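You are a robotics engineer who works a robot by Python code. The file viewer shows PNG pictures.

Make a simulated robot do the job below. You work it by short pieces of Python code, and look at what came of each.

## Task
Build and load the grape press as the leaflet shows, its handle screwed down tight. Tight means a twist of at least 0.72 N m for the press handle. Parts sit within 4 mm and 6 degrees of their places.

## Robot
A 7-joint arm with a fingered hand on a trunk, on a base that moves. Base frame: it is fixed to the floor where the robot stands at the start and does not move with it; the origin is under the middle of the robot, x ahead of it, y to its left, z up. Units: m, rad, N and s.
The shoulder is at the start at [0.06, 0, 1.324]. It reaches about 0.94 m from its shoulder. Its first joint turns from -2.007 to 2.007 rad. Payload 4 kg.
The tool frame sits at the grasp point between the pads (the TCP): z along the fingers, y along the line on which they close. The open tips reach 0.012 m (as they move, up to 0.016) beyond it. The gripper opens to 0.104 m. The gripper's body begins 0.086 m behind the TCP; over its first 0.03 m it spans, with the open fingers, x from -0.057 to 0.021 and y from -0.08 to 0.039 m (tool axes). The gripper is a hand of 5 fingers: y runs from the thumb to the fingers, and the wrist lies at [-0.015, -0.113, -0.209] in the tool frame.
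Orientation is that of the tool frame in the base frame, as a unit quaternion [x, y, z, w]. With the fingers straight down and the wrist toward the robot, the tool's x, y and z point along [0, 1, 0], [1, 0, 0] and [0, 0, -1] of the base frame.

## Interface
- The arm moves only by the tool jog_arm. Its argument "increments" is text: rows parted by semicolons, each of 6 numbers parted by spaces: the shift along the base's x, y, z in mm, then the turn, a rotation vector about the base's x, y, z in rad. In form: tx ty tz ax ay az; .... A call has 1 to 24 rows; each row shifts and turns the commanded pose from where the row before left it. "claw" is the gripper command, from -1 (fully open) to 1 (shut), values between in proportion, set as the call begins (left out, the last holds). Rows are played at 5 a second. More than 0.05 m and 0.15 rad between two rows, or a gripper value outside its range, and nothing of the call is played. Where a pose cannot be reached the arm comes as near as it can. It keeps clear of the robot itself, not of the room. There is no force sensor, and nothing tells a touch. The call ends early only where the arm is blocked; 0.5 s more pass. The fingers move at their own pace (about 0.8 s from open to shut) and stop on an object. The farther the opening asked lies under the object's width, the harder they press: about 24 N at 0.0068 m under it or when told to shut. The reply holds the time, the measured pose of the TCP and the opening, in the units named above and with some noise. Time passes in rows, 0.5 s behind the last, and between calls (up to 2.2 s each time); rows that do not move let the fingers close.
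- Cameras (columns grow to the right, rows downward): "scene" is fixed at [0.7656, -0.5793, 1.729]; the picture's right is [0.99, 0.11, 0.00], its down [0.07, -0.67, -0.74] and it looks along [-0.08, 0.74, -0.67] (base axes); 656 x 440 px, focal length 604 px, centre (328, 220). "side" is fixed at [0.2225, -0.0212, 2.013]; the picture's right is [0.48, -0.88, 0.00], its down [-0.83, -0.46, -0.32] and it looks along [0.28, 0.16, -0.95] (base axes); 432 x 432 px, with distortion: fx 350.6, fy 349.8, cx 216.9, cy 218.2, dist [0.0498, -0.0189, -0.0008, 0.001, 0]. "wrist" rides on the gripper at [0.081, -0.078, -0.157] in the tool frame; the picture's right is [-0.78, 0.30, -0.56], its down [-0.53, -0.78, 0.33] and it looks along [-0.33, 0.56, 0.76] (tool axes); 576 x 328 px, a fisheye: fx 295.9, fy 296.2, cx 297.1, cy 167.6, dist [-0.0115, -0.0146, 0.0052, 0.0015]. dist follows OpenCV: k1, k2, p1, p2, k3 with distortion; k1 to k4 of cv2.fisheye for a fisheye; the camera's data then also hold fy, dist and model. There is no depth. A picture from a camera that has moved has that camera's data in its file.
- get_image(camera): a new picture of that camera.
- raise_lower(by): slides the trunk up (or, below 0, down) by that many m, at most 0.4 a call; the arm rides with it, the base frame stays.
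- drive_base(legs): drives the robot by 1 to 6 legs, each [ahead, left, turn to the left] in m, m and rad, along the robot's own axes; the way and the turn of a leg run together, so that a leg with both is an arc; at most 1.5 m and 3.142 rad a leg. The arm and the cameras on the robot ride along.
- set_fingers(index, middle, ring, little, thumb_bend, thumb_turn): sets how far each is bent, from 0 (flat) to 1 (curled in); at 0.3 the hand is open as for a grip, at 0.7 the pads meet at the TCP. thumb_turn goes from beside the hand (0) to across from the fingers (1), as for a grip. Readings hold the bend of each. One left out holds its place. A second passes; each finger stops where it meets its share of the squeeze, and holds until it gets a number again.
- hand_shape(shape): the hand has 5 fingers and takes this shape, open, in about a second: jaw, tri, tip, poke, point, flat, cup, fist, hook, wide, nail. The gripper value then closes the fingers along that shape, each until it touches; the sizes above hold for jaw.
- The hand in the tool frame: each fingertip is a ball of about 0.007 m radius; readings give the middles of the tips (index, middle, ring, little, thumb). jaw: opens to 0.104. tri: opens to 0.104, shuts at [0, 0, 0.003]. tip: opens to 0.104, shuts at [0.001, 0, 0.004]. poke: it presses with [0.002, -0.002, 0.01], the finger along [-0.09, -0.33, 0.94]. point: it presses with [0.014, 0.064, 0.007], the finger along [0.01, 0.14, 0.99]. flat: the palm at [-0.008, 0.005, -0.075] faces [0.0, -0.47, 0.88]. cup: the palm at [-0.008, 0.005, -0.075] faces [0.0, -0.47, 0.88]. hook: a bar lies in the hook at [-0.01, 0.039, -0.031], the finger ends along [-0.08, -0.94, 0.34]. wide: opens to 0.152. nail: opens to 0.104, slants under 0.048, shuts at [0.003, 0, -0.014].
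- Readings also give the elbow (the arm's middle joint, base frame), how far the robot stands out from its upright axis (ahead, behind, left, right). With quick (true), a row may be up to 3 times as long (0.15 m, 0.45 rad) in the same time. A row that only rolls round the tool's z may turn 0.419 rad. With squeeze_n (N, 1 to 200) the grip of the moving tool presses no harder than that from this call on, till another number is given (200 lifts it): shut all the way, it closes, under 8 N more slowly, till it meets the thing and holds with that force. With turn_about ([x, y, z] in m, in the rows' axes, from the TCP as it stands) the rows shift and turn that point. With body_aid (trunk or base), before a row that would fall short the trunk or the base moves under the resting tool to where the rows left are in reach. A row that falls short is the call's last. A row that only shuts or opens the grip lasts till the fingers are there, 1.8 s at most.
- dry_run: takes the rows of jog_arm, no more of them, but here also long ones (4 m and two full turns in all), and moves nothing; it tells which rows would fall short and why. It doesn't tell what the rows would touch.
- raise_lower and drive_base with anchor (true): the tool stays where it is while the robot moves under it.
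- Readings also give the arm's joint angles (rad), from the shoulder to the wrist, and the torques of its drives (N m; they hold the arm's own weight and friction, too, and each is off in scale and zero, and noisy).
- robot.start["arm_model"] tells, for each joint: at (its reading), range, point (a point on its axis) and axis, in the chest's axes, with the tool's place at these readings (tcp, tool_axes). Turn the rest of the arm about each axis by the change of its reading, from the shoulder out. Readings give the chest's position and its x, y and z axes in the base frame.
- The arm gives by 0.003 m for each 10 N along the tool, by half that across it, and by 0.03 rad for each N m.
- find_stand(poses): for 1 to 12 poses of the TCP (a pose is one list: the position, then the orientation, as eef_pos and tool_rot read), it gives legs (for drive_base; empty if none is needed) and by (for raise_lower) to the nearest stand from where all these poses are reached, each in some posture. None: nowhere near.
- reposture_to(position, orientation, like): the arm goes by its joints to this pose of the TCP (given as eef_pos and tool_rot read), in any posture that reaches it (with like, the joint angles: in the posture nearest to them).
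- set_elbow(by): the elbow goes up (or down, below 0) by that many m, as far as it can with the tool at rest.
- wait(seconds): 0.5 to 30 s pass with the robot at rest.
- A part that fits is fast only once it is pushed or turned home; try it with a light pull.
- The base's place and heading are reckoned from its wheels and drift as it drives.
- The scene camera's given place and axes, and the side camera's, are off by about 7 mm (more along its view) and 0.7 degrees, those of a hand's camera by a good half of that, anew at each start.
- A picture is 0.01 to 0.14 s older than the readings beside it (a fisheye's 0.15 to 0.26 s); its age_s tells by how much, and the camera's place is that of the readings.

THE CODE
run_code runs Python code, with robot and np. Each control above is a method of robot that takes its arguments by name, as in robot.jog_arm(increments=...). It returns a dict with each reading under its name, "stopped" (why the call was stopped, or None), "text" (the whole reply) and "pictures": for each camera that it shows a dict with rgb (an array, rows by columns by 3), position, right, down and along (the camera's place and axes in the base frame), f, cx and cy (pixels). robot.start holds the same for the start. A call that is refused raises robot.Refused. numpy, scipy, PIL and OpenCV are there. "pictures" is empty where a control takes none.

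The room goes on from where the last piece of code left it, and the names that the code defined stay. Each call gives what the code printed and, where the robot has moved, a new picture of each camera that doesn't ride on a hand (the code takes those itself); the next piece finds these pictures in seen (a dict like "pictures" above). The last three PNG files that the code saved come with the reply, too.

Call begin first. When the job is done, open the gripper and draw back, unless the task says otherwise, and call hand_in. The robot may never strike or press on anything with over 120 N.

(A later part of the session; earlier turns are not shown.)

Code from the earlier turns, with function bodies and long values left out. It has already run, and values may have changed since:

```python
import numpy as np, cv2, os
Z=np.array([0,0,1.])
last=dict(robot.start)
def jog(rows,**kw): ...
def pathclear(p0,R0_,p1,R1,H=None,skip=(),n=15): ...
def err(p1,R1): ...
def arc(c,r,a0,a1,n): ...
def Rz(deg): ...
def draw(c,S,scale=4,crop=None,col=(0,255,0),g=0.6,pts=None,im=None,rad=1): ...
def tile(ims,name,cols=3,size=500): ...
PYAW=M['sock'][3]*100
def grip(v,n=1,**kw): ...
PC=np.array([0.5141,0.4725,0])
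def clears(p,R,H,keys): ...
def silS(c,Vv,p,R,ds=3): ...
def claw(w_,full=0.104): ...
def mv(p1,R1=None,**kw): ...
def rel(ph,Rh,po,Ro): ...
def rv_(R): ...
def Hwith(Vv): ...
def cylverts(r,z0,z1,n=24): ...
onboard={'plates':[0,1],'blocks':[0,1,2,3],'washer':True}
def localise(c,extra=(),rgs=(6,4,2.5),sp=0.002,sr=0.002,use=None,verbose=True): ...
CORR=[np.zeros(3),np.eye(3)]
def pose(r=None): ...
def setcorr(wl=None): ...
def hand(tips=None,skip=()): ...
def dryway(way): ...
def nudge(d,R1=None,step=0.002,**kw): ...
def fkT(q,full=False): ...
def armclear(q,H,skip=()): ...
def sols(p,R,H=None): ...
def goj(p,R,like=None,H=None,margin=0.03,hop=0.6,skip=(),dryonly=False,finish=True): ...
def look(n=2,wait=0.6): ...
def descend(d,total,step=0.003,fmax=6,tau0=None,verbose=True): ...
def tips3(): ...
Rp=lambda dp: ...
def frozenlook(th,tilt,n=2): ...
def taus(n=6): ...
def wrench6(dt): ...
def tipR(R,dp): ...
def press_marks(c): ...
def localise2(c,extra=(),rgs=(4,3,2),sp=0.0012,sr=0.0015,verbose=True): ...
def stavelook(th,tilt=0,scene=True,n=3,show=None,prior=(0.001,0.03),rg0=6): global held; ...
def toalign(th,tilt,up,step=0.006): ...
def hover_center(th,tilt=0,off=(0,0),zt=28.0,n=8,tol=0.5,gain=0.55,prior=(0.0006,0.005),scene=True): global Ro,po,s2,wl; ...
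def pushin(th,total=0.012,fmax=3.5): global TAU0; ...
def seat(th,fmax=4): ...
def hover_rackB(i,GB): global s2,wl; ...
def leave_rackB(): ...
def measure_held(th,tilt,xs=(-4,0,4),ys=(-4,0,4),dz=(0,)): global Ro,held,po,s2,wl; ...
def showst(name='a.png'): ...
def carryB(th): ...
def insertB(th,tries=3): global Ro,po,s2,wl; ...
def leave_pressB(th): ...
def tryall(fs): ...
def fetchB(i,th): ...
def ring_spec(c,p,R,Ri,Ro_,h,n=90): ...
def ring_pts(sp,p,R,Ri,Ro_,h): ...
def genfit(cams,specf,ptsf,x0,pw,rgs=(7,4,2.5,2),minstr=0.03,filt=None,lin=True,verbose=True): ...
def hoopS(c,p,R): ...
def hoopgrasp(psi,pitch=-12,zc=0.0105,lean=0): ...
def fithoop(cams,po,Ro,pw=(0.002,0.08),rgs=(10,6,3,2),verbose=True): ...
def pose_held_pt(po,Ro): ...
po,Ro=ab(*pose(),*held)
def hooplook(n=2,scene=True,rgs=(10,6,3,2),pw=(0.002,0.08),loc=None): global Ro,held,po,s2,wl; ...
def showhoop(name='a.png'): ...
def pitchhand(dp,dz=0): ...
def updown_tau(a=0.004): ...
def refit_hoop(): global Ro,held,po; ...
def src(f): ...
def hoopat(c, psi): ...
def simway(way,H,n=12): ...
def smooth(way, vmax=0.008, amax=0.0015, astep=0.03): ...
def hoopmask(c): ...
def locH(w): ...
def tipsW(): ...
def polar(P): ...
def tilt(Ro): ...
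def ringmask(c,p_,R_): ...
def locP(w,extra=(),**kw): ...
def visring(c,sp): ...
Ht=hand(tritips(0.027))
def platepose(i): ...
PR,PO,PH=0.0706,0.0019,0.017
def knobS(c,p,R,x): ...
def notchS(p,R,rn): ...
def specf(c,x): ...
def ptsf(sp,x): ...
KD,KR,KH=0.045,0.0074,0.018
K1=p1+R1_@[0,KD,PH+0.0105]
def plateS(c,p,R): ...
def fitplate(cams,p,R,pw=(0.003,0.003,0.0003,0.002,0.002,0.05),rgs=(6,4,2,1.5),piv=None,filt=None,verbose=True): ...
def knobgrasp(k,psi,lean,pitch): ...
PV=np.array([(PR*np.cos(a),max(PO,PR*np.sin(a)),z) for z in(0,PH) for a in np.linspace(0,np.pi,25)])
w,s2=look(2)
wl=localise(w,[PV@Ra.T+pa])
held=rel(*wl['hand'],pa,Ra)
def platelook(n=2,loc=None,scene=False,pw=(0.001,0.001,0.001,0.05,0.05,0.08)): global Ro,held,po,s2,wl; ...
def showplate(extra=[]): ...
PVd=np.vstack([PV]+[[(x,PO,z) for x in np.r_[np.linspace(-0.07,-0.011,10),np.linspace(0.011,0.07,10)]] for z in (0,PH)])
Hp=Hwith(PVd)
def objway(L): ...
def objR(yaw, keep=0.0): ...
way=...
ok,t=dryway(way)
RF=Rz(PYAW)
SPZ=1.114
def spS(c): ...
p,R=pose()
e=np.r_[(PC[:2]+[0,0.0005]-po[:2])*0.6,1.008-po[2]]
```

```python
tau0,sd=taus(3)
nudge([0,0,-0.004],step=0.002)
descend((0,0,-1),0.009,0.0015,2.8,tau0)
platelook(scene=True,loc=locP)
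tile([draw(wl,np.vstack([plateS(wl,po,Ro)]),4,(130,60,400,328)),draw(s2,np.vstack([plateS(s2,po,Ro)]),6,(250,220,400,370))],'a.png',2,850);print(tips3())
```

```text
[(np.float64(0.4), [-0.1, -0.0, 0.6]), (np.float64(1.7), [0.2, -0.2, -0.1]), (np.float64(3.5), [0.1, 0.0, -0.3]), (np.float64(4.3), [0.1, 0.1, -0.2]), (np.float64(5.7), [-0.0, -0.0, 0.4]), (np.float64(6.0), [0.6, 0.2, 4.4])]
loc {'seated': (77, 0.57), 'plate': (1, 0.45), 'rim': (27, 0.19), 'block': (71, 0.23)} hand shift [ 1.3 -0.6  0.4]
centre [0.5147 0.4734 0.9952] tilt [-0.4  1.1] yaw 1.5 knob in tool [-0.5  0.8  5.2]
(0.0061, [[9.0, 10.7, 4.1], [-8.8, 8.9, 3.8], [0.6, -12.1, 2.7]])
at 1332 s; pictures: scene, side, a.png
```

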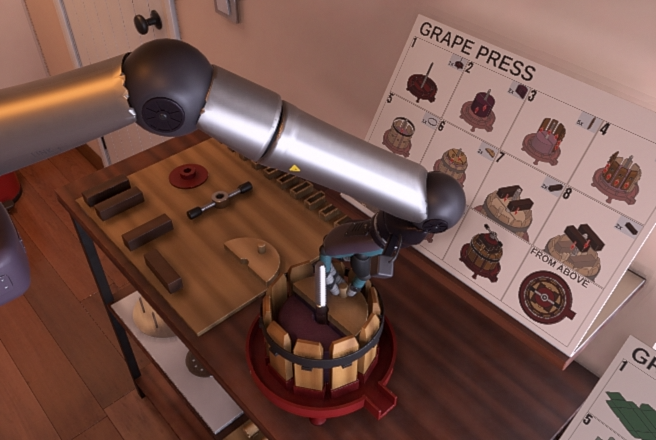

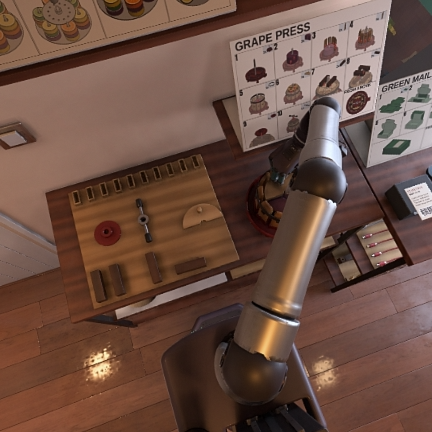

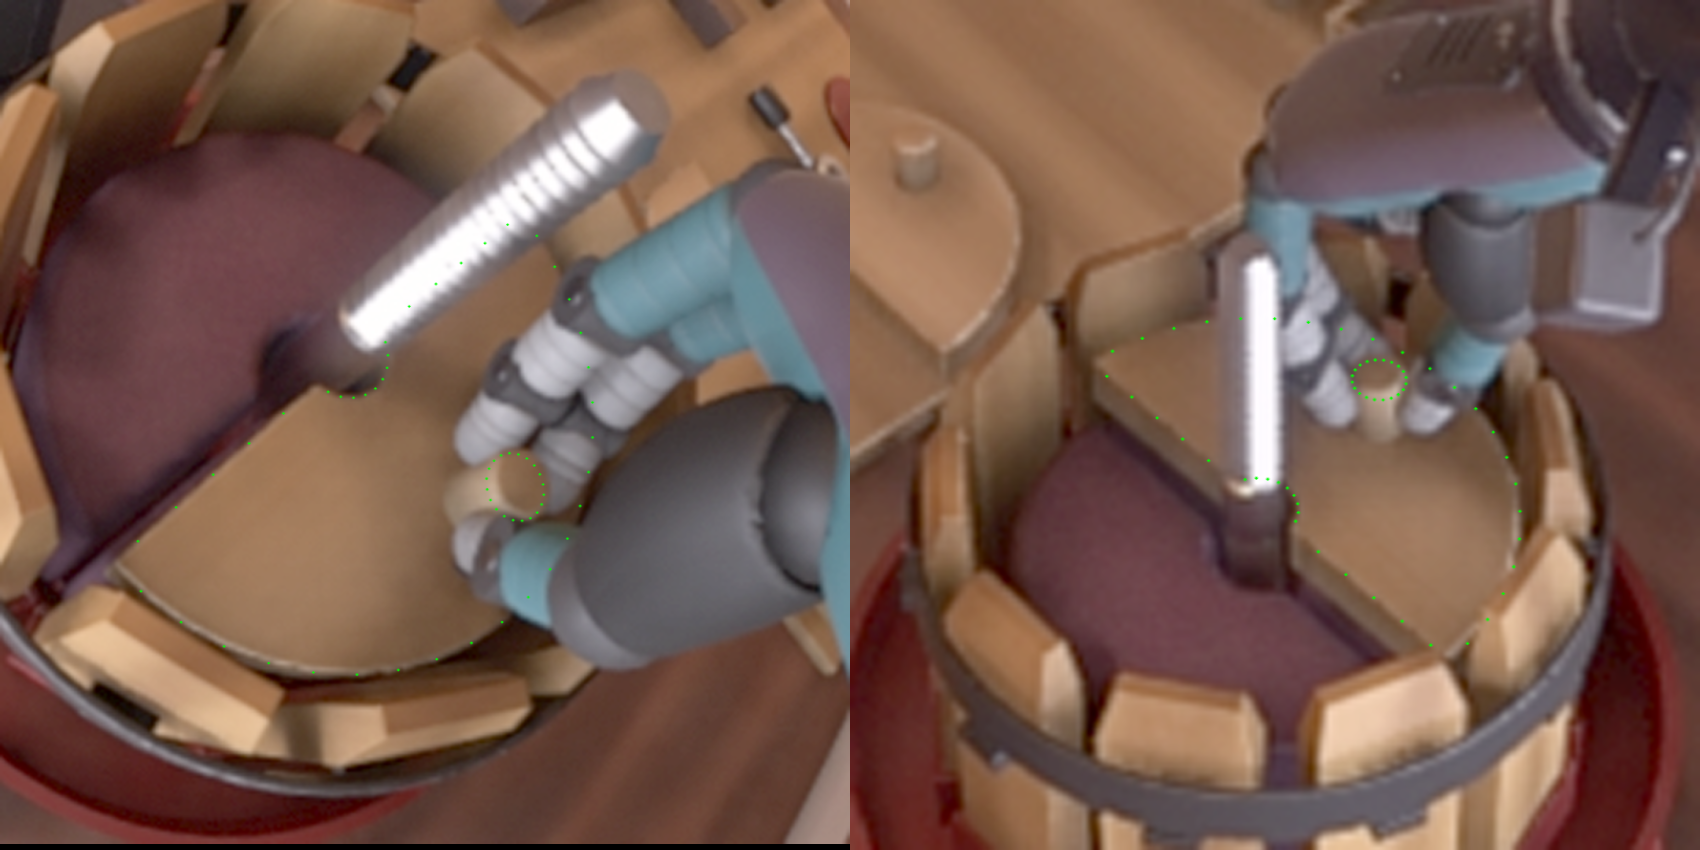

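```python
nudge([0,0,0.0008]);grip(1,2,squeeze_n=4);grip(claw(0.023),3,squeeze_n=8);print(tips3())
p,R=pose();jog(smooth([(p+[0,0.001,0.025],R)],0.005,0.0015))
w,s2=look(3);wl=locP(w,[PV@Ro.T+po]);setcorr(wl)
pa,Ra=fitplate([wl,s2],np.r_[po[:2],0.996],Rz(1.0),pw=(0.003,0.003,0.002,0.01,0.01,0.05));print((pa-PC)[:2]*1000,pa[2],rv_(Ra).round(1))
PLACED={'plateF':(pa,Ra)}
tile([draw(wl,plateS(wl,pa,Ra),4,(130,60,400,328)),draw(s2,plateS(s2,pa,Ra),6,(250,220,400,370))],'a.png',2,850)
```

```text
(0.0219, [[8.6, 17.7, 3.7], [-9.6, 19.2, 3.4], [-0.5, -20.3, 3.2]])
loc {'block': (70, 0.19), 'plate': (1, 0.5), 'seated': (73, 0.53), 'shelf': (1, 0.47), 'rim': (34, 0.23)} hand shift [ 1.3 -0.7  0.7]
fit [(37, 0.32), (28, 0.27)]
[1.114  0.6914] 0.9958688996747868 [-0.4 -0.7  2. ]
at 1337 s; pictures: scene, side, a.png
```

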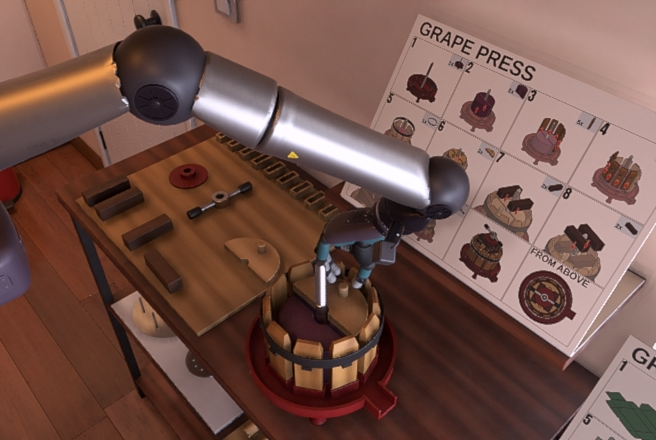

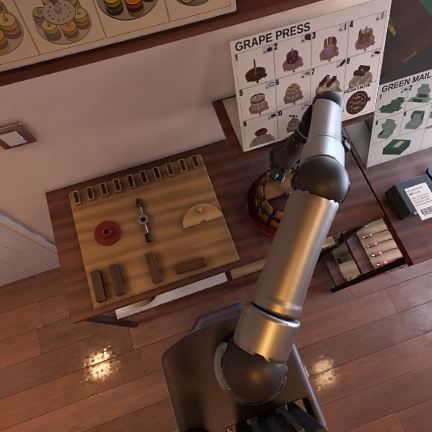

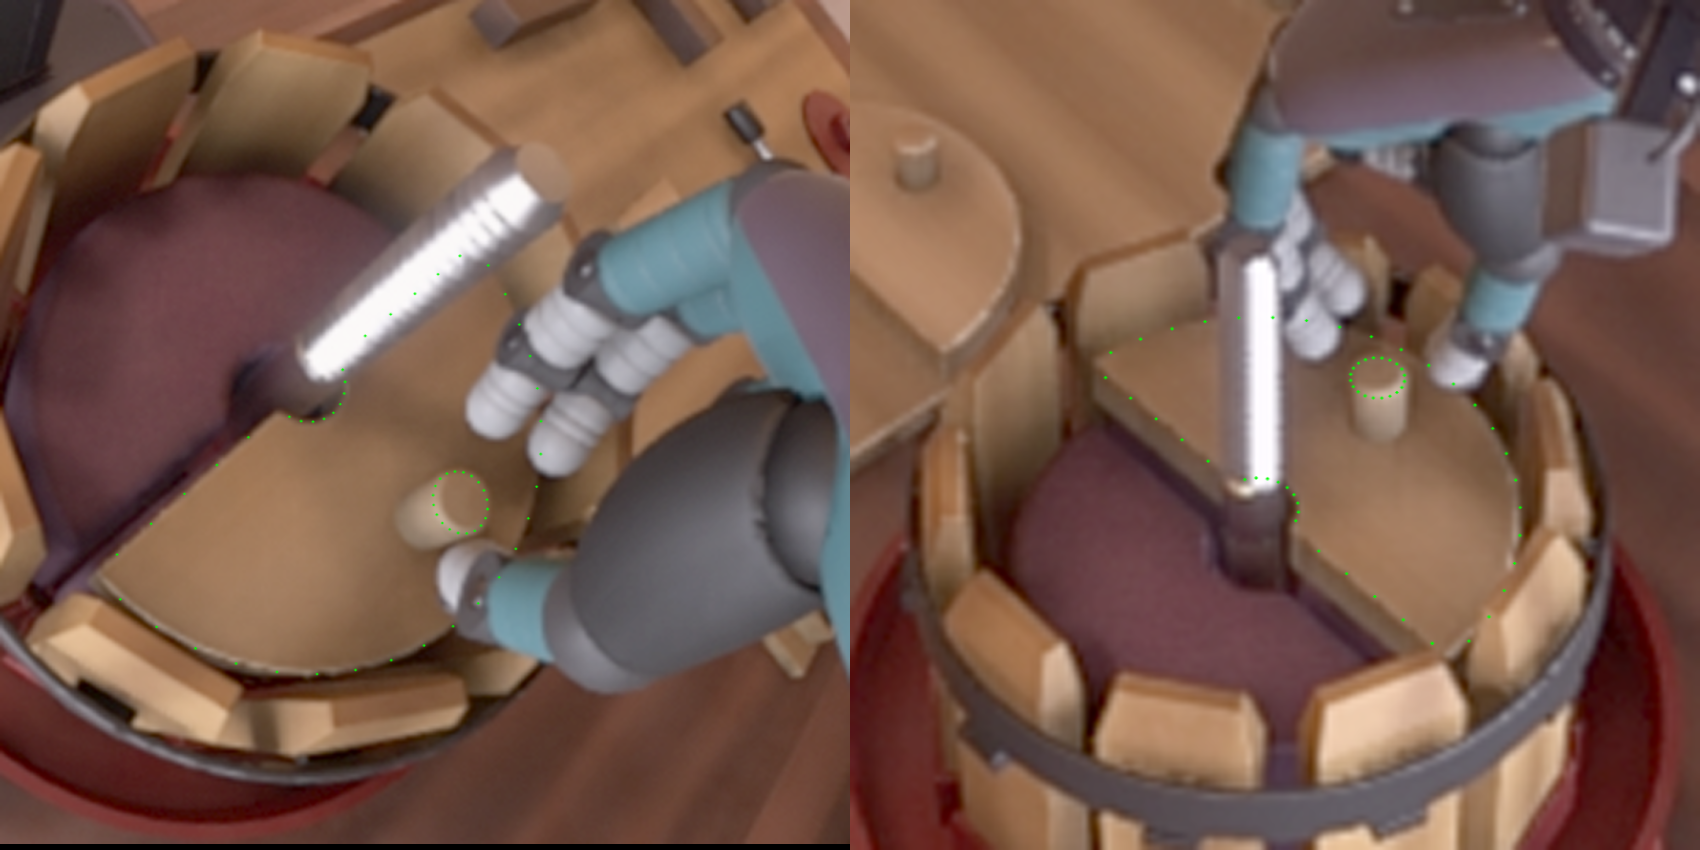

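```python
p,R=pose();Hn=hand()
way=[(p+[0,0.008,0.035],R),(np.array([0.44,p[1]+0.008,1.10]),R),knobgrasp([0.30,0.51,1.08],198,0,-9),knobgrasp([0.245,0.54,0.98],196,0,-9)]
print(dryway(way));simway(way,Hn)
p0_,R0__=pose()
for a,b in way: print(pathclear(p0_,R0__,a,b,Hn,()));p0_,R0__=a,b
PSI,PIT=196,-9
way3=[knobgrasp(K1,PSI,0,PIT),knobgrasp([0.24,0.52,0.97],PSI,0,PIT),knobgrasp([0.24,0.47,1.02],130,0,PIT),knobgrasp([0.27,0.43,1.06],70,0,PIT),knobgrasp([0.36,0.41,1.095],16,0,PIT),knobgrasp([PC[0],PC[1]-0.06,1.09],16,0,PIT+3),knobgrasp([PC[0],PC[1]-KD,1.0235],16,0,PIT+3)]
print(dryway(way+way3));print(clears(*way3[0],Ht,['shelf','leaflet']),clears(*way3[-1],Ht,['spindle','staves']))
```

```text
(True, 'every row is in reach\n')
[ 0.97  1.37  0.92  0.77 -0.46  1.74 -2.32] 0.015 staves
[ 1.    1.29  0.99  1.05 -0.44  1.6  -2.16] 0.03 spindle
[ 0.96  1.15  1.05  1.55 -0.55  1.15 -1.76] 0.04 shelf
[ 0.8   1.39  1.    1.44 -0.71  1.   -1.64] 0.041 leaflet
(np.float64(0.013926182172393206), 'staves')
(np.float64(0.02681008106783235), 'spindle')
(np.float64(0.04019064247431139), 'shelf')
(np.float64(0.04152675028900869), 'leaflet')
(True, 'every row is in reach\n')
{'shelf': 24.2, 'leaflet': 42.3} {'spindle': 14.8, 'staves': 8.9}
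at 1337 s; pictures: scene, side
```

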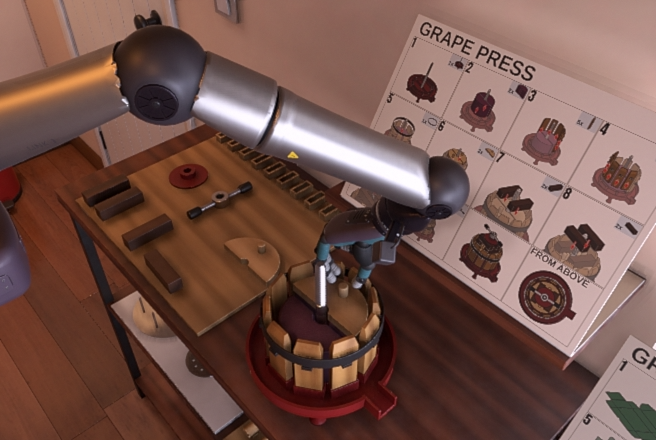

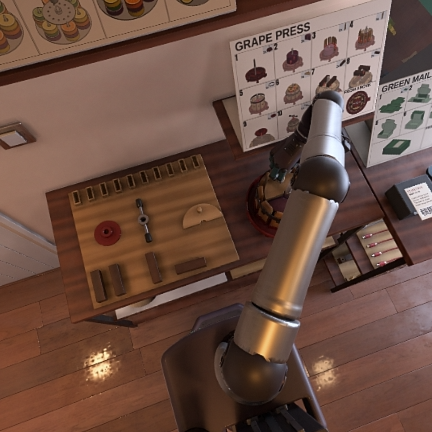

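```python
way=way[:3]+[knobgrasp([0.245,0.535,0.99],170,0,-5)]
r=jog(smooth(way[:1],0.008,0.002));r=jog(smooth(way[1:],0.02,0.004,0.08));setcorr()
grip(claw(0.030),1)
PSI,PIT=152,0
print(clears(*knobgrasp(K1,PSI,0,PIT),Ht,['shelf','leaflet','staves','rack']))
mv(*knobgrasp(K1+Z*0.07,PSI,0,PIT))
def approach(pa,Ra,PSI,PIT,hs=(0.028,0.006),loc=localise):
    K=pa+Ra@[0,KD,PH+0.0105];global wl,s2
    for h in hs:
        mv(*knobgrasp(K+Z*h,PSI,0,PIT),skip=('low',),step=0.012 if h>0.02 else 0.006)
        w,s2=look(2);wl=loc(w,[PV@Ra.T+pa]);setcorr(wl)
        pa,Ra=fitplate([wl],pa,Ra);K=pa+Ra@[0,KD,PH+0.0105];e,a=err(*knobgrasp(K+Z*h,PSI,0,PIT));print(pa.round(4),rv_(Ra).round(1),e.round(1))
        if np.abs(e).max()>4: break
    return pa,Ra,e
onboard['plates']=[]
pa,Ra,e=approach(*platepose(1),PSI,PIT)
tile([draw(wl,plateS(wl,pa,Ra),4,(100,60,400,328))],'a.png',1,900)
```

```text
{'shelf': 44.8, 'leaflet': 58.3, 'staves': 57.2, 'rack': 120.4}
loc {'block': 29} med 0.52 hand shift [ 2.  -0.1  0.6] [-0.01 -0.01  0.02]
fit [(33, 0.14)]
[0.2503 0.5053 0.8699] [ 0.  -0.  -0.4] [-1.4  1.6 -0.8]
loc {'block': 22} med 0.51 hand shift [1.3 1.5 1.8] [ 0.    0.01 -0.02]
fit [(29, 0.26)]
[0.2503 0.5062 0.8698] [-0. -0.  1.] [-1.6  0.6 -0.3]
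at 1351 s; pictures: scene, side, a.png
```

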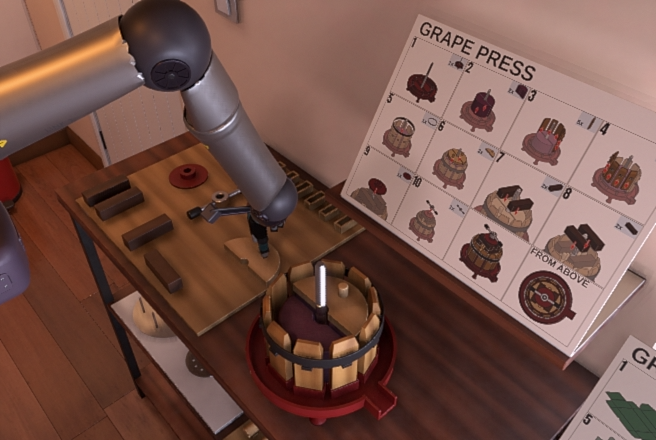

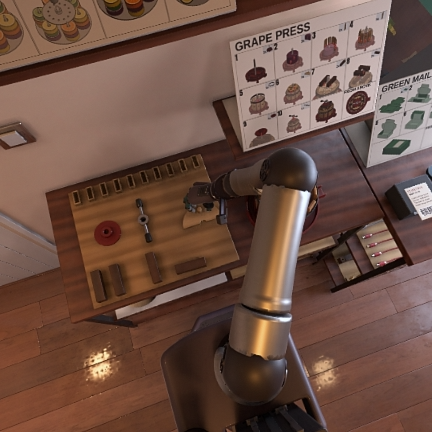

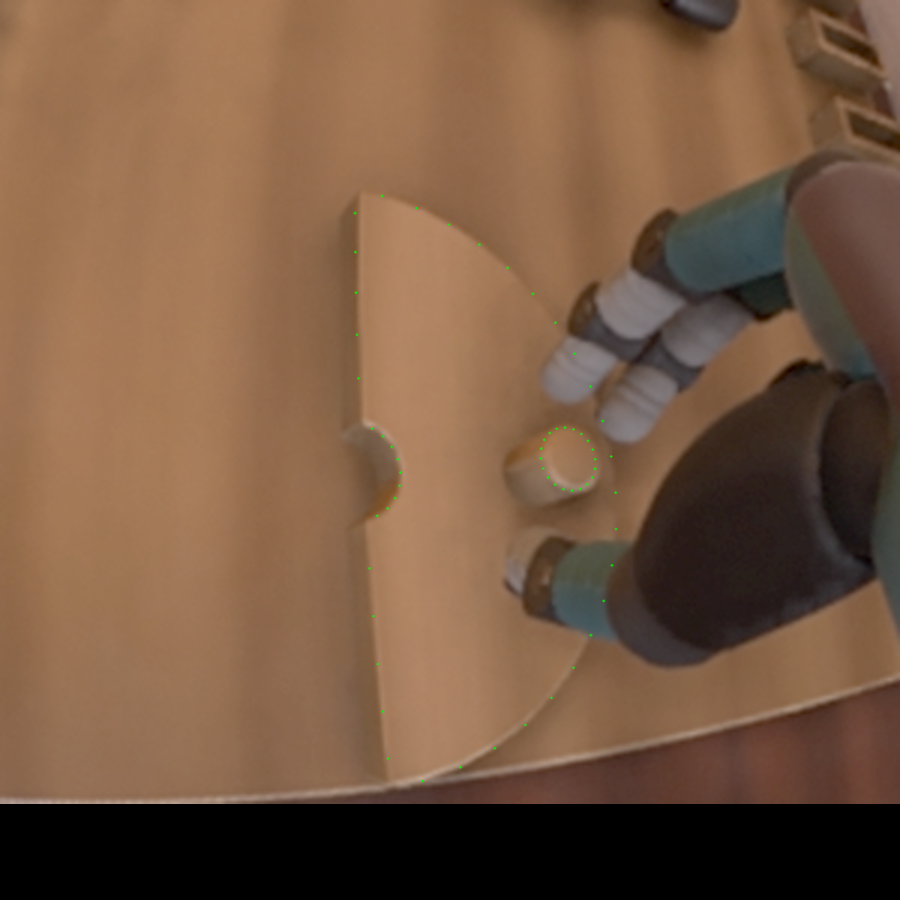

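```python
def pinch(e,pa,Ra,loc=localise):
    global held,wl
    nudge(np.r_[e[:2]*0.0007,-0.006],step=0.003)
    grip(1,5,squeeze_n=6);grip(1,3,squeeze_n=12);print(tips3())
    w,s2=look(2);wl=dict(w);wl['position']=w['position']+CORR[0];wl['hand']=(w['hand'][0]+CORR[0],w['hand'][1])
    pa,Ra=fitplate([wl],pa,Ra);held=rel(*wl['hand'],pa,Ra);print(pa.round(4),rv_(Ra).round(1),'knob in tool',((held[0]+held[1]@[0,KD,PH+0.0105])*1000).round(1))
    return pa,Ra
pa,Ra=pinch(e,pa,Ra);zg=pose()[0][2]
nudge([0,0,0.007],step=0.002);platelook()
p,R=pose();c_=p+R@[0.0001,0.0012,0.004];R1=Rz(-45)@R;c1=c_+[-0.015,-0.025,0]
jog(smooth([(c1-R1@[0.0001,0.0012,0.004],R1)],0.004,0.001,0.07));platelook(scene=True)
tau0,sd=taus(2);descend((0,0,-1),pose()[0][2]-zg+0.001,0.002,2.5,tau0);platelook(scene=True);showplate()
```

```text
(0.0073, [[8.9, 12.8, 3.7], [-9.0, 9.5, 4.4], [0.1, -11.9, 2.5]])
fit [(15, 0.42)]
[0.2482 0.5084 0.8701] [-0. -0. -0.] knob in tool [-0.8  2.   5.3]
centre [0.2486 0.5077 0.8768] tilt [-2.2  0.6] yaw -0.4 knob in tool [-0.4  1.8  4.5]
centre [0.2033 0.4941 0.877 ] tilt [-1.9  1.7] yaw -43.1 knob in tool [0.3 1.7 3.8]
[(np.float64(1.0), [0.8, -1.5, 2.1]), (np.float64(2.4), [0.9, -1.4, 2.0]), (np.float64(2.7), [-0.0, -0.3, 0.8]), (np.float64(4.6), [0.5, -0.8, 1.4])]
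centre [0.2028 0.4953 0.8731] tilt [0.2 0.8] yaw -43.9 knob in tool [0.7 1.2 3.6]
at 1365 s; pictures: scene, side, a.png
```

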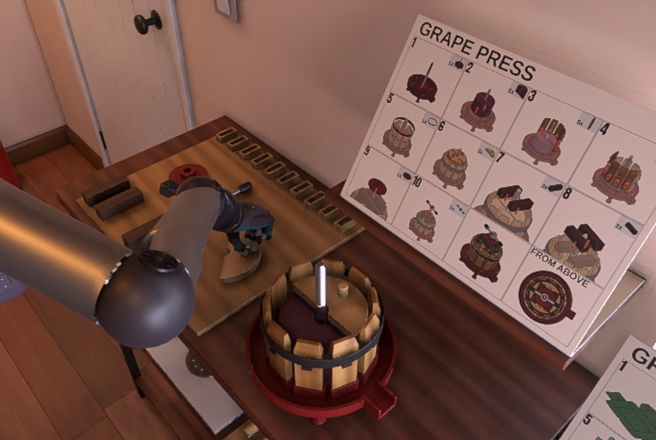

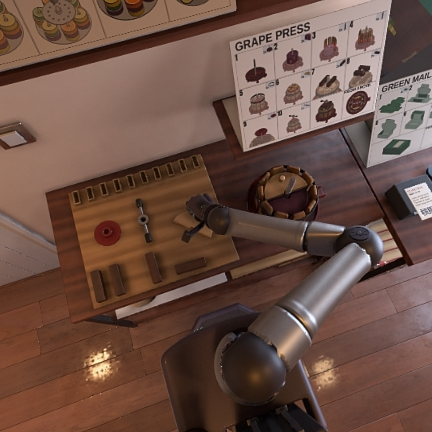

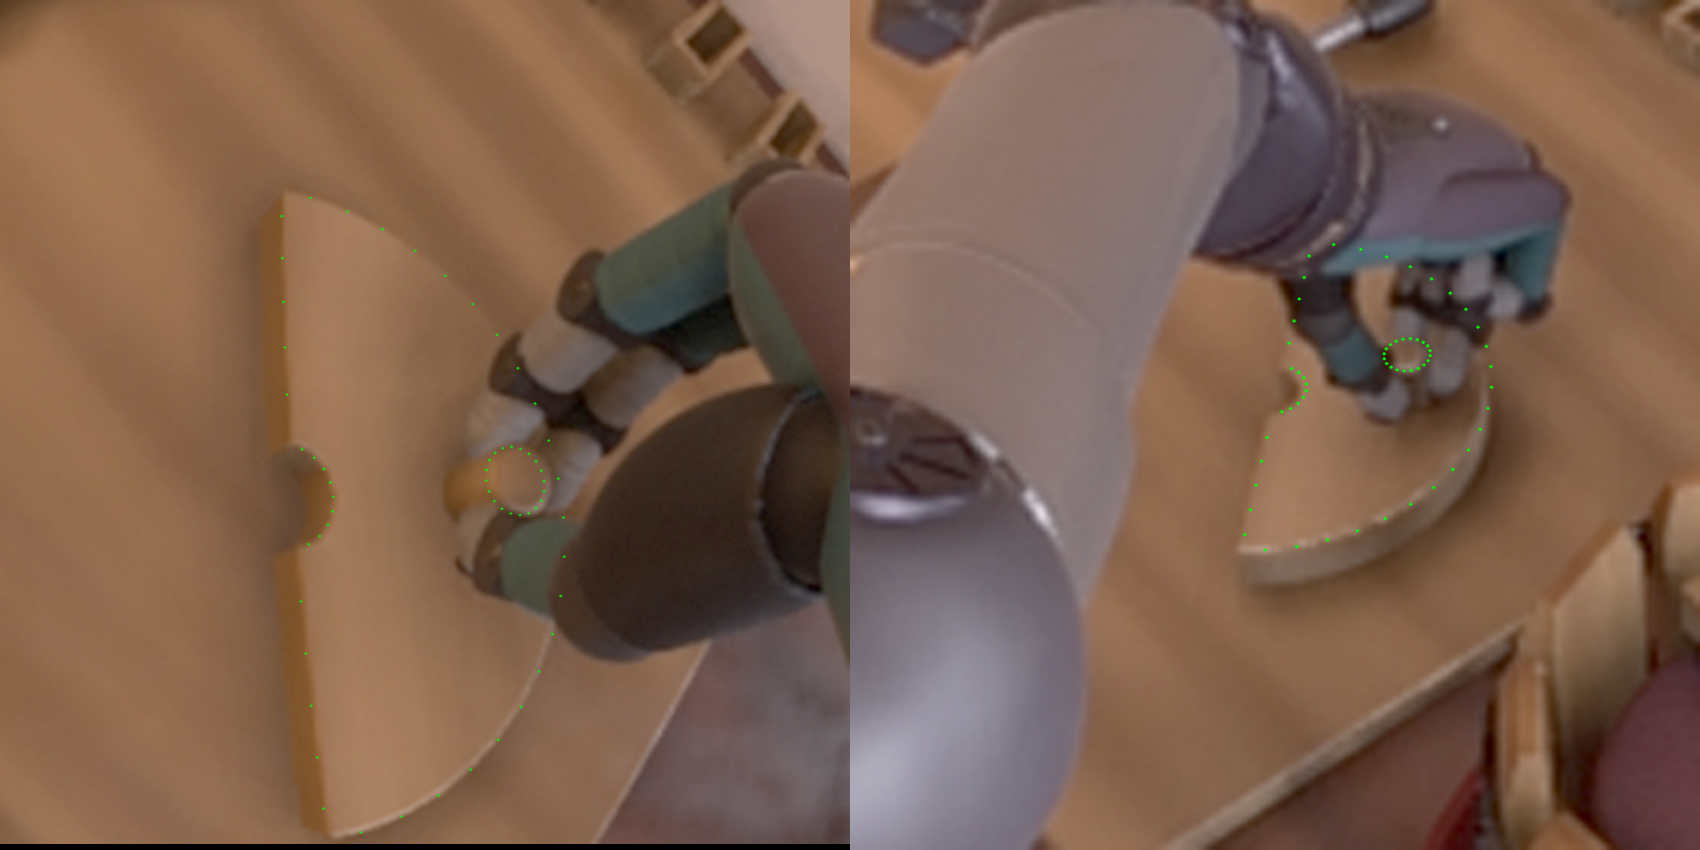

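```python
q=np.array(last['joint angles']);print(q.round(2));p,R,ps=fkT(q,True);print(np.round(ps,3));print(armclear(q,np.zeros((1,4)),('low','table','rack')))
print(pose()[0],zg,last.keys())
```

```text
[ 1.14  1.78  1.05  1.88  0.63 -0.68 -2.2 ]
[[0.221 0.072 1.224]
 [0.221 0.072 1.324]
 [0.314 0.116 1.302]
 [0.531 0.217 1.251]
 [0.452 0.283 1.206]
 [0.283 0.421 1.112]
 [0.27  0.461 1.056]]
(np.float64(0.1044632766686541), 'staves')
[0.2351 0.5272 0.9036] 0.9029576352830029 dict_keys(['stopped', 'text', 'time', 'eef_pos', 'tool_rot', 'gripper_width', 'shape', 'bend', 'fingertips', 'joint angles', 'joint torques', 'elbow', 'trunk travel left (down, up)', 'robot x, y, heading', 'stands out', 'chest position', 'chest axes', 'pictures'])
at 1365 s; pictures: none, as the robot has not moved
```

```python
tau0,sd=taus(2);descend((0,0,-1),0.003,0.001,2.5,tau0)
grip(1,2,squeeze_n=4);grip(claw(0.030),3,squeeze_n=8)
nudge([0,0,0.03],step=0.006)
w,s2=look(2);wl=dict(w);wl['position']=w['position']+CORR[0];pa,Ra=fitplate([wl,s2],np.r_[po[:2],0.87],Rz(-44),pw=(0.003,0.003,0.002,0.002,0.002,0.05));print(pa,rv_(Ra))
pa[2]=0.87;yw=rv_(Ra)[2];Ra=Rz(yw);PSI=yw+197;PIT=0;K=pa+Ra@[0,KD,PH+0.0105]
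nudge([0,0,0.05],step=0.015)
for c,q in sols(*knobgrasp(K,PSI,0,PIT))[:6]: print(round(c,2),q.round(2))
print()
for c,q in sols(*knobgrasp([PC[0],PC[1]-KD,1.0235],17,0,0))[:8]: print(round(c,2),q.round(2))
```

```text
[(np.float64(0.4), [-0.2, -0.2, 0.6]), (np.float64(2.5), [-0.5, 0.1, 1.1]), (np.float64(2.6), [1.2, -2.3, 5.5])]
fit [(33, 0.22), (26, 0.96)]
[0.2029 0.4954 0.8718] [  0.02  -0.03 -44.44]
0.25 [ 0.09  1.26 -0.25  1.61 -1.57 -0.84  0.47]
0.27 [-0.18  1.38 -0.6   1.61 -1.31 -1.12  0.52]
0.4 [ 0.37  1.24  0.1   1.61 -1.88 -0.57  0.53]
0.72 [-0.46  1.67 -1.    1.61 -0.97 -1.48  0.68]
0.97 [ 0.69  1.34  0.5   1.61  0.53  0.32 -2.15]
1.55 [ 0.37  1.24  0.1   1.61  1.26  0.57 -2.61]

0.23 [ 0.33  0.84 -0.25  2.02  1.05 -0.32 -0.27]
0.29 [ 0.64  0.82  0.1   2.02  1.14 -0.52 -0.53]
0.32 [ 0.03  0.94 -0.6   2.02  0.32 -0.14  0.64]
0.44 [ 0.98  0.9   0.5   2.02  1.13 -0.77 -0.72]
0.55 [-0.28  1.23 -1.    2.02 -1.08 -0.36  2.32]
0.7 [-0.28  1.23 -1.    2.02  2.06  0.36 -0.82]
1.0 [ 0.98  0.9   0.5   2.02 -2.02  0.77  2.42]
1.29 [ 0.64  0.82  0.1   2.02 -2.    0.52  2.62]
at 1373 s; pictures: scene, side
```

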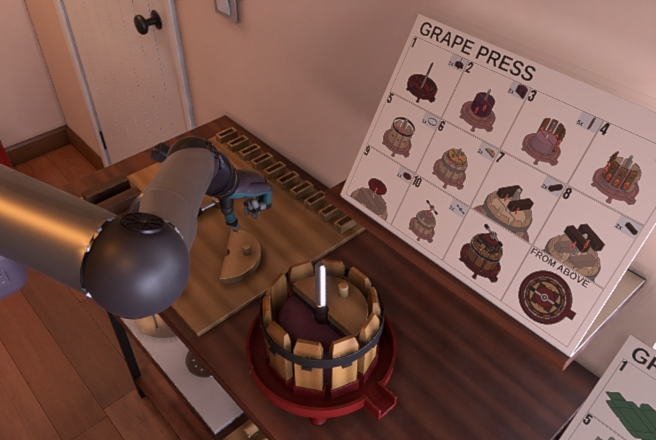

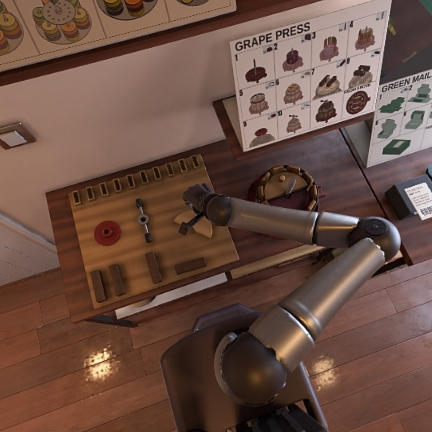

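```python
setcorr()
goj(*knobgrasp(K+Z*0.09,PSI,0,PIT),like=[0.09,1.1,-0.25,1.65,-1.57,-0.8,0.47])
way=[knobgrasp(K,PSI,0,0),knobgrasp(K+Z*0.05,PSI,0,0),knobgrasp([0.25,0.48,0.97],90,0,6),knobgrasp([0.27,0.44,1.0],40,0,6),knobgrasp([0.32,0.42,1.09],17,0,6),knobgrasp([0.40,PC[1]-0.06,1.09],17,0,4),knobgrasp([PC[0],PC[1]-0.06,1.085],17,0,2),knobgrasp([PC[0],PC[1]-KD,1.0235],17,0,1)]
print(dryway(way));simway(way,Ht)
```

```text
Traceback (most recent call last):
  File "code228", line 2, in <module>
    goj(*knobgrasp(K+Z*0.09,PSI,0,PIT),like=[0.09,1.1,-0.25,1.65,-1.57,-0.8,0.47])
    ~~~^^^^^^^^^^^^^^^^^^^^^^^^^^^^^^^^^^^^^^^^^^^^^^^^^^^^^^^^^^^^^^^^^^^^^^^^^^^
  File "code70", line 35, in goj
    else: raise RuntimeError(f'no joint path {why}')
          ^^^^^^^^^^^^^^^^^^^^^^^^^^^^^^^^^^^^^^^^^^
RuntimeError: no joint path [(0, array([ 0.06,  1.02, -0.29,  1.73, -1.7 , -0.87,  0.61]), (np.float64(0.004131888724493223), 'low'))]
at 1373 s; pictures: none, as the robot has not moved
```

```python
p,R=pose();mv(p+[-0.02,0,0.09],R)
goj(*knobgrasp(K+[-0.02,-0.02,0.17],PSI,0,PIT),like=[0.09,1.0,-0.25,1.65,-1.57,-0.8,0.47])
mv(*knobgrasp(K+Z*0.075,PSI,0,PIT));print(np.round(last['joint angles'],2))
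way=[knobgrasp(K,PSI,0,0),knobgrasp(K+Z*0.05,PSI,0,0),knobgrasp([0.25,0.48,0.97],90,0,6),knobgrasp([0.27,0.44,1.0],40,0,6),knobgrasp([0.32,0.42,1.09],17,0,6),knobgrasp([0.40,PC[1]-0.06,1.09],17,0,4),knobgrasp([PC[0],PC[1]-0.06,1.085],17,0,2),knobgrasp([PC[0],PC[1]-KD,1.0235],17,0,1)]
print(dryway(way));simway(way,Ht)
```

```text
goj [-0.02  0.75 -0.35  1.9  -1.82 -0.89  0.76] dev 0.01 clear 0.098 low err [ 0.5  0.7 -5.2]
[ 0.07  1.04 -0.28  1.73 -1.69 -0.87  0.59]
(True, 'every row is in reach\n')
[-0.05  1.29 -0.43  1.62 -1.45 -0.98  0.49] -0.02 low
[-0.09  1.17 -0.48  1.69 -1.51 -1.02  0.55] -0.016 low
[-0.09  1.01 -0.26  2.21 -0.25 -0.84  0.29] 0.032 low
[-0.54  0.93 -0.38  2.26  0.96 -0.49  0.27] 0.053 low
[-0.27  0.57 -0.21  2.27  1.78 -0.64 -0.5 ] 0.088 low
[ 0.22  0.54  0.    2.27  1.48 -0.61 -0.52] 0.05 staves
[ 0.46  0.61 -0.12  2.11  1.3  -0.38 -0.64] 0.026 spindle
[ 0.44  0.81 -0.12  2.03  1.09 -0.4  -0.38] 0.009 staves
at 1385 s; pictures: scene, side
```

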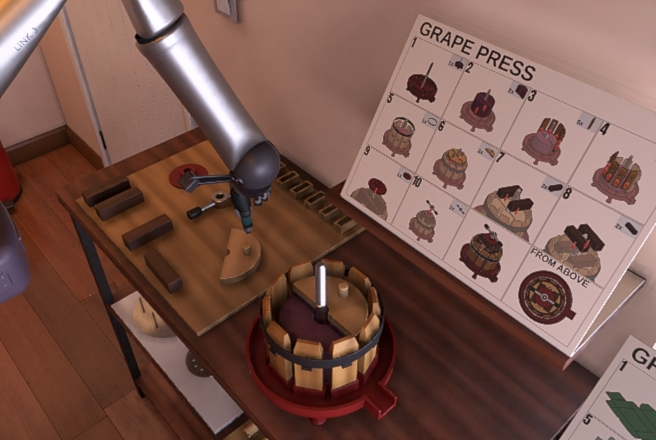

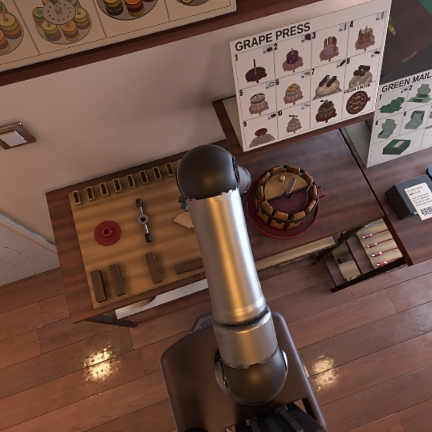

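```python
pa,Ra,e=approach(pa,Ra,PSI,PIT,hs=(0.035,0.022,0.006))
tile([draw(wl,plateS(wl,pa,Ra),4,(100,60,400,328))],'a.png',1,900)
```

```text
loc {'block': 33} med 0.11 hand shift [ 3.1 -0.8  0.1] [-0.02 -0.05 -0.05]
fit [(47, 0.31)]
[0.2033 0.4932 0.8697] [ -0.   -0.  -43.9] [-1.5 -1.  -2.2]
loc {'block': 27} med 0.18 hand shift [ 2.7 -1.3  0.3] [-0.03 -0.04 -0.05]
fit [(43, 0.26)]
[0.2032 0.4936 0.8696] [ -0.   0. -44.] [ 0.4  0.5 -0.6]
loc {'block': 27} med 0.43 hand shift [ 2.3 -0.8  0.5] [-0.03 -0.03 -0.  ]
fit [(40, 0.33)]
[0.2032 0.4942 0.8698] [ -0.   -0.  -43.9] [ 0.6  0.6 -0.6]
at 1390 s; pictures: scene, side, a.png
```

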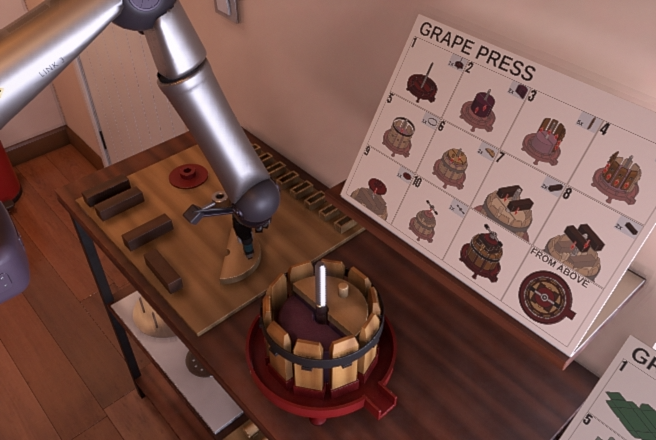

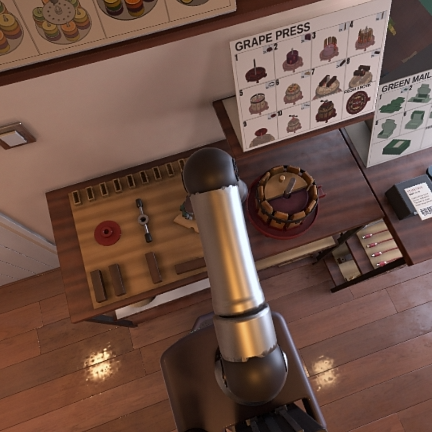

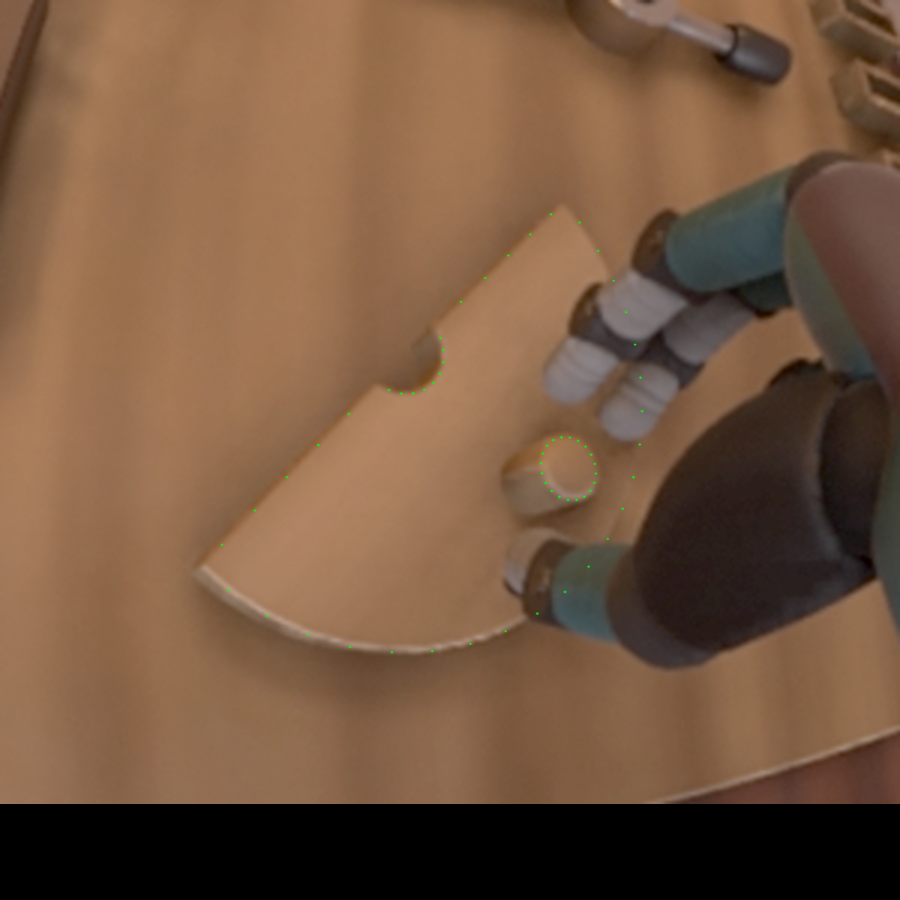

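```python
pa,Ra=pinch(e,pa,Ra)
nudge([0,0,0.008],step=0.002);platelook()
p,R=pose();jog(smooth([(p+Z*0.045,R)],0.008,0.002));platelook()
r=jog(smooth([knobgrasp([0.25,0.48,0.97],90,0,6)],0.008,0.002,0.08));print(r['stopped'],np.round(last['joint angles'],2))
platelook(scene=True);showplate();print(tips3())
```

```text
(0.0051, [[9.1, 12.0, 4.6], [-9.4, 7.0, 2.3], [-0.2, -10.9, 2.4]])
fit [(29, 0.26)]
[0.2031 0.4909 0.8695] [ -0.   -0.1 -41.1] knob in tool [1.1 2.  3.4]
centre [0.2077 0.4902 0.8744] tilt [-3.9 -0.7] yaw -38.0 knob in tool [1.1 2.5 3.9]
centre [0.2078 0.4914 0.9201] tilt [-4.  -0.9] yaw -37.2 knob in tool [1.3 2.6 3.6]
None [-0.05  1.   -0.2   2.21 -0.21 -0.84  0.22]
centre [0.2042 0.4904 0.9429] tilt [-2. -4.] yaw -99.2 knob in tool [1.8 2.9 3.6]
(0.0034, [[10.5, 12.1, 5.1], [-9.3, 7.7, 2.2], [-0.2, -9.1, 3.0]])
at 1404 s; pictures: scene, side, a.png
```

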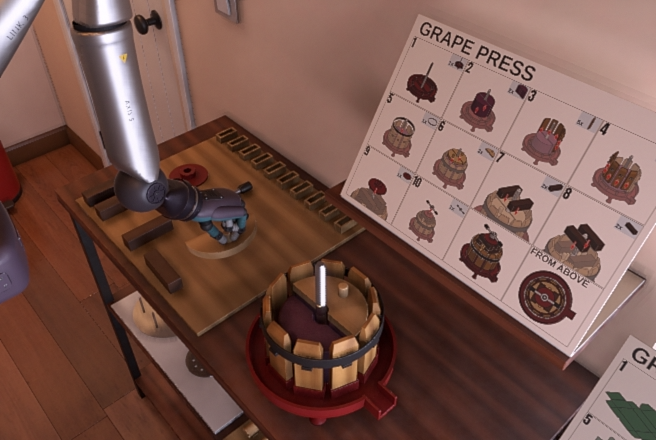

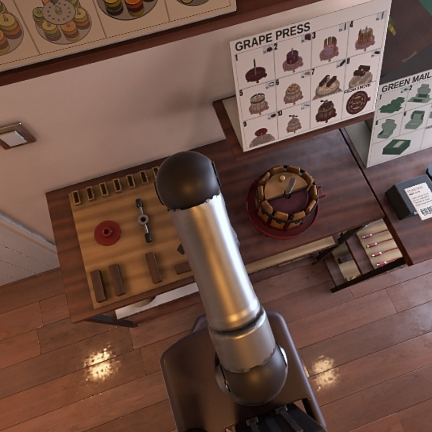

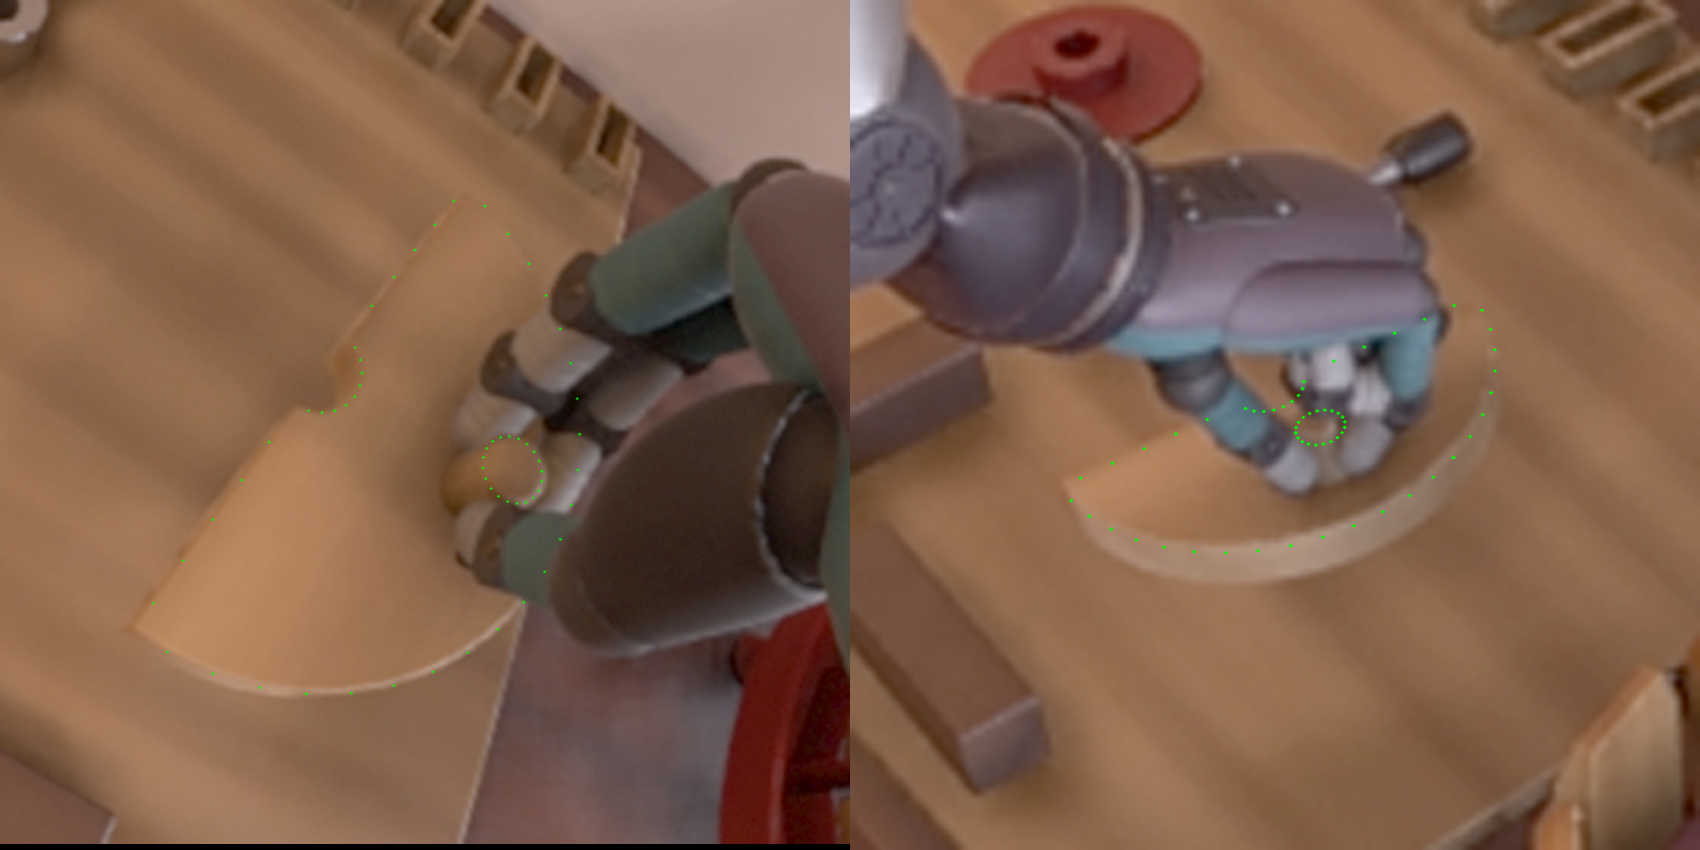

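```python
grip(1,1,squeeze_n=9)
r=jog(smooth([knobgrasp([0.27,0.45,0.985],40,0,6),knobgrasp([0.29,0.43,1.02],15,0,6)],0.008,0.002,0.08));print(r['stopped'],np.round(last['joint angles'],2))
platelook(scene=True);print(tips3())
setcorr();YN=181.0;RN=objR(YN,0.5)
way=objway([([0.33,PC[1]-0.02,1.065],RN),([0.38,PC[1]-0.015,1.066],RN),([PC[0],PC[1]-0.015,1.058],RN),([PC[0],PC[1]-0.002,1.048],RN),([PC[0],PC[1],0.997],RN)])
Hp=Hwith(PVd);print(dryway(way));simway(way,Hp)
for a,b in way: print(clears(a,b,Hp,['spindle','staves']))
r=jog(smooth(way[:2],0.010,0.002));print(r['stopped'],np.round(last['joint angles'],2))
platelook(scene=True,loc=locP);showplate();print(tips3())
```

```text
None [-0.44  0.85 -0.28  2.16  1.83 -0.57 -0.29]
centre [0.2918 0.4766 0.9912] tilt [-4.2  0.5] yaw -179.2 knob in tool [1.1 1.8 3.6]
(0.0043, [[8.9, 12.0, 4.1], [-9.3, 7.7, 2.2], [-1.3, -11.3, 2.7]])
(True, 'every row is in reach\n')
[ 0.18  0.53  0.23  2.3   1.64 -0.81 -0.45] 0.041 staves
[ 0.46  0.55  0.35  2.28  1.49 -0.81 -0.51] 0.03 staves
[ 0.68  0.62  0.15  2.13  1.24 -0.56 -0.61] 0.008 spindle
[ 0.59  0.66  0.06  2.09  1.25 -0.53 -0.58] 0.003 spindle
[ 0.54  0.81  0.02  2.05  1.07 -0.56 -0.35] -0.003 cakeA
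{'spindle': 107.4, 'staves': 41.0}
{'spindle': 57.4, 'staves': 29.8}
{'spindle': 11.6, 'staves': 17.5}
{'spindle': 3.0, 'staves': 8.9}
{'spindle': 2.5, 'staves': 4.7}
None [-0.24  0.56 -0.42  2.29  1.66 -0.44 -0.51]
loc {'shelf': (9, 0.09), 'seated': (64, 0.52), 'rim': (13, 0.17)} hand shift [0.  1.2 0. ]
centre [0.3806 0.4574 1.0658] tilt [-2.3  2.1] yaw -178.7 knob in tool [1.4 2.2 3.2]
(0.0043, [[8.9, 12.0, 4.1], [-9.3, 7.7, 2.2], [-1.3, -11.3, 2.7]])
at 1414 s; pictures: scene, side, a.png
```

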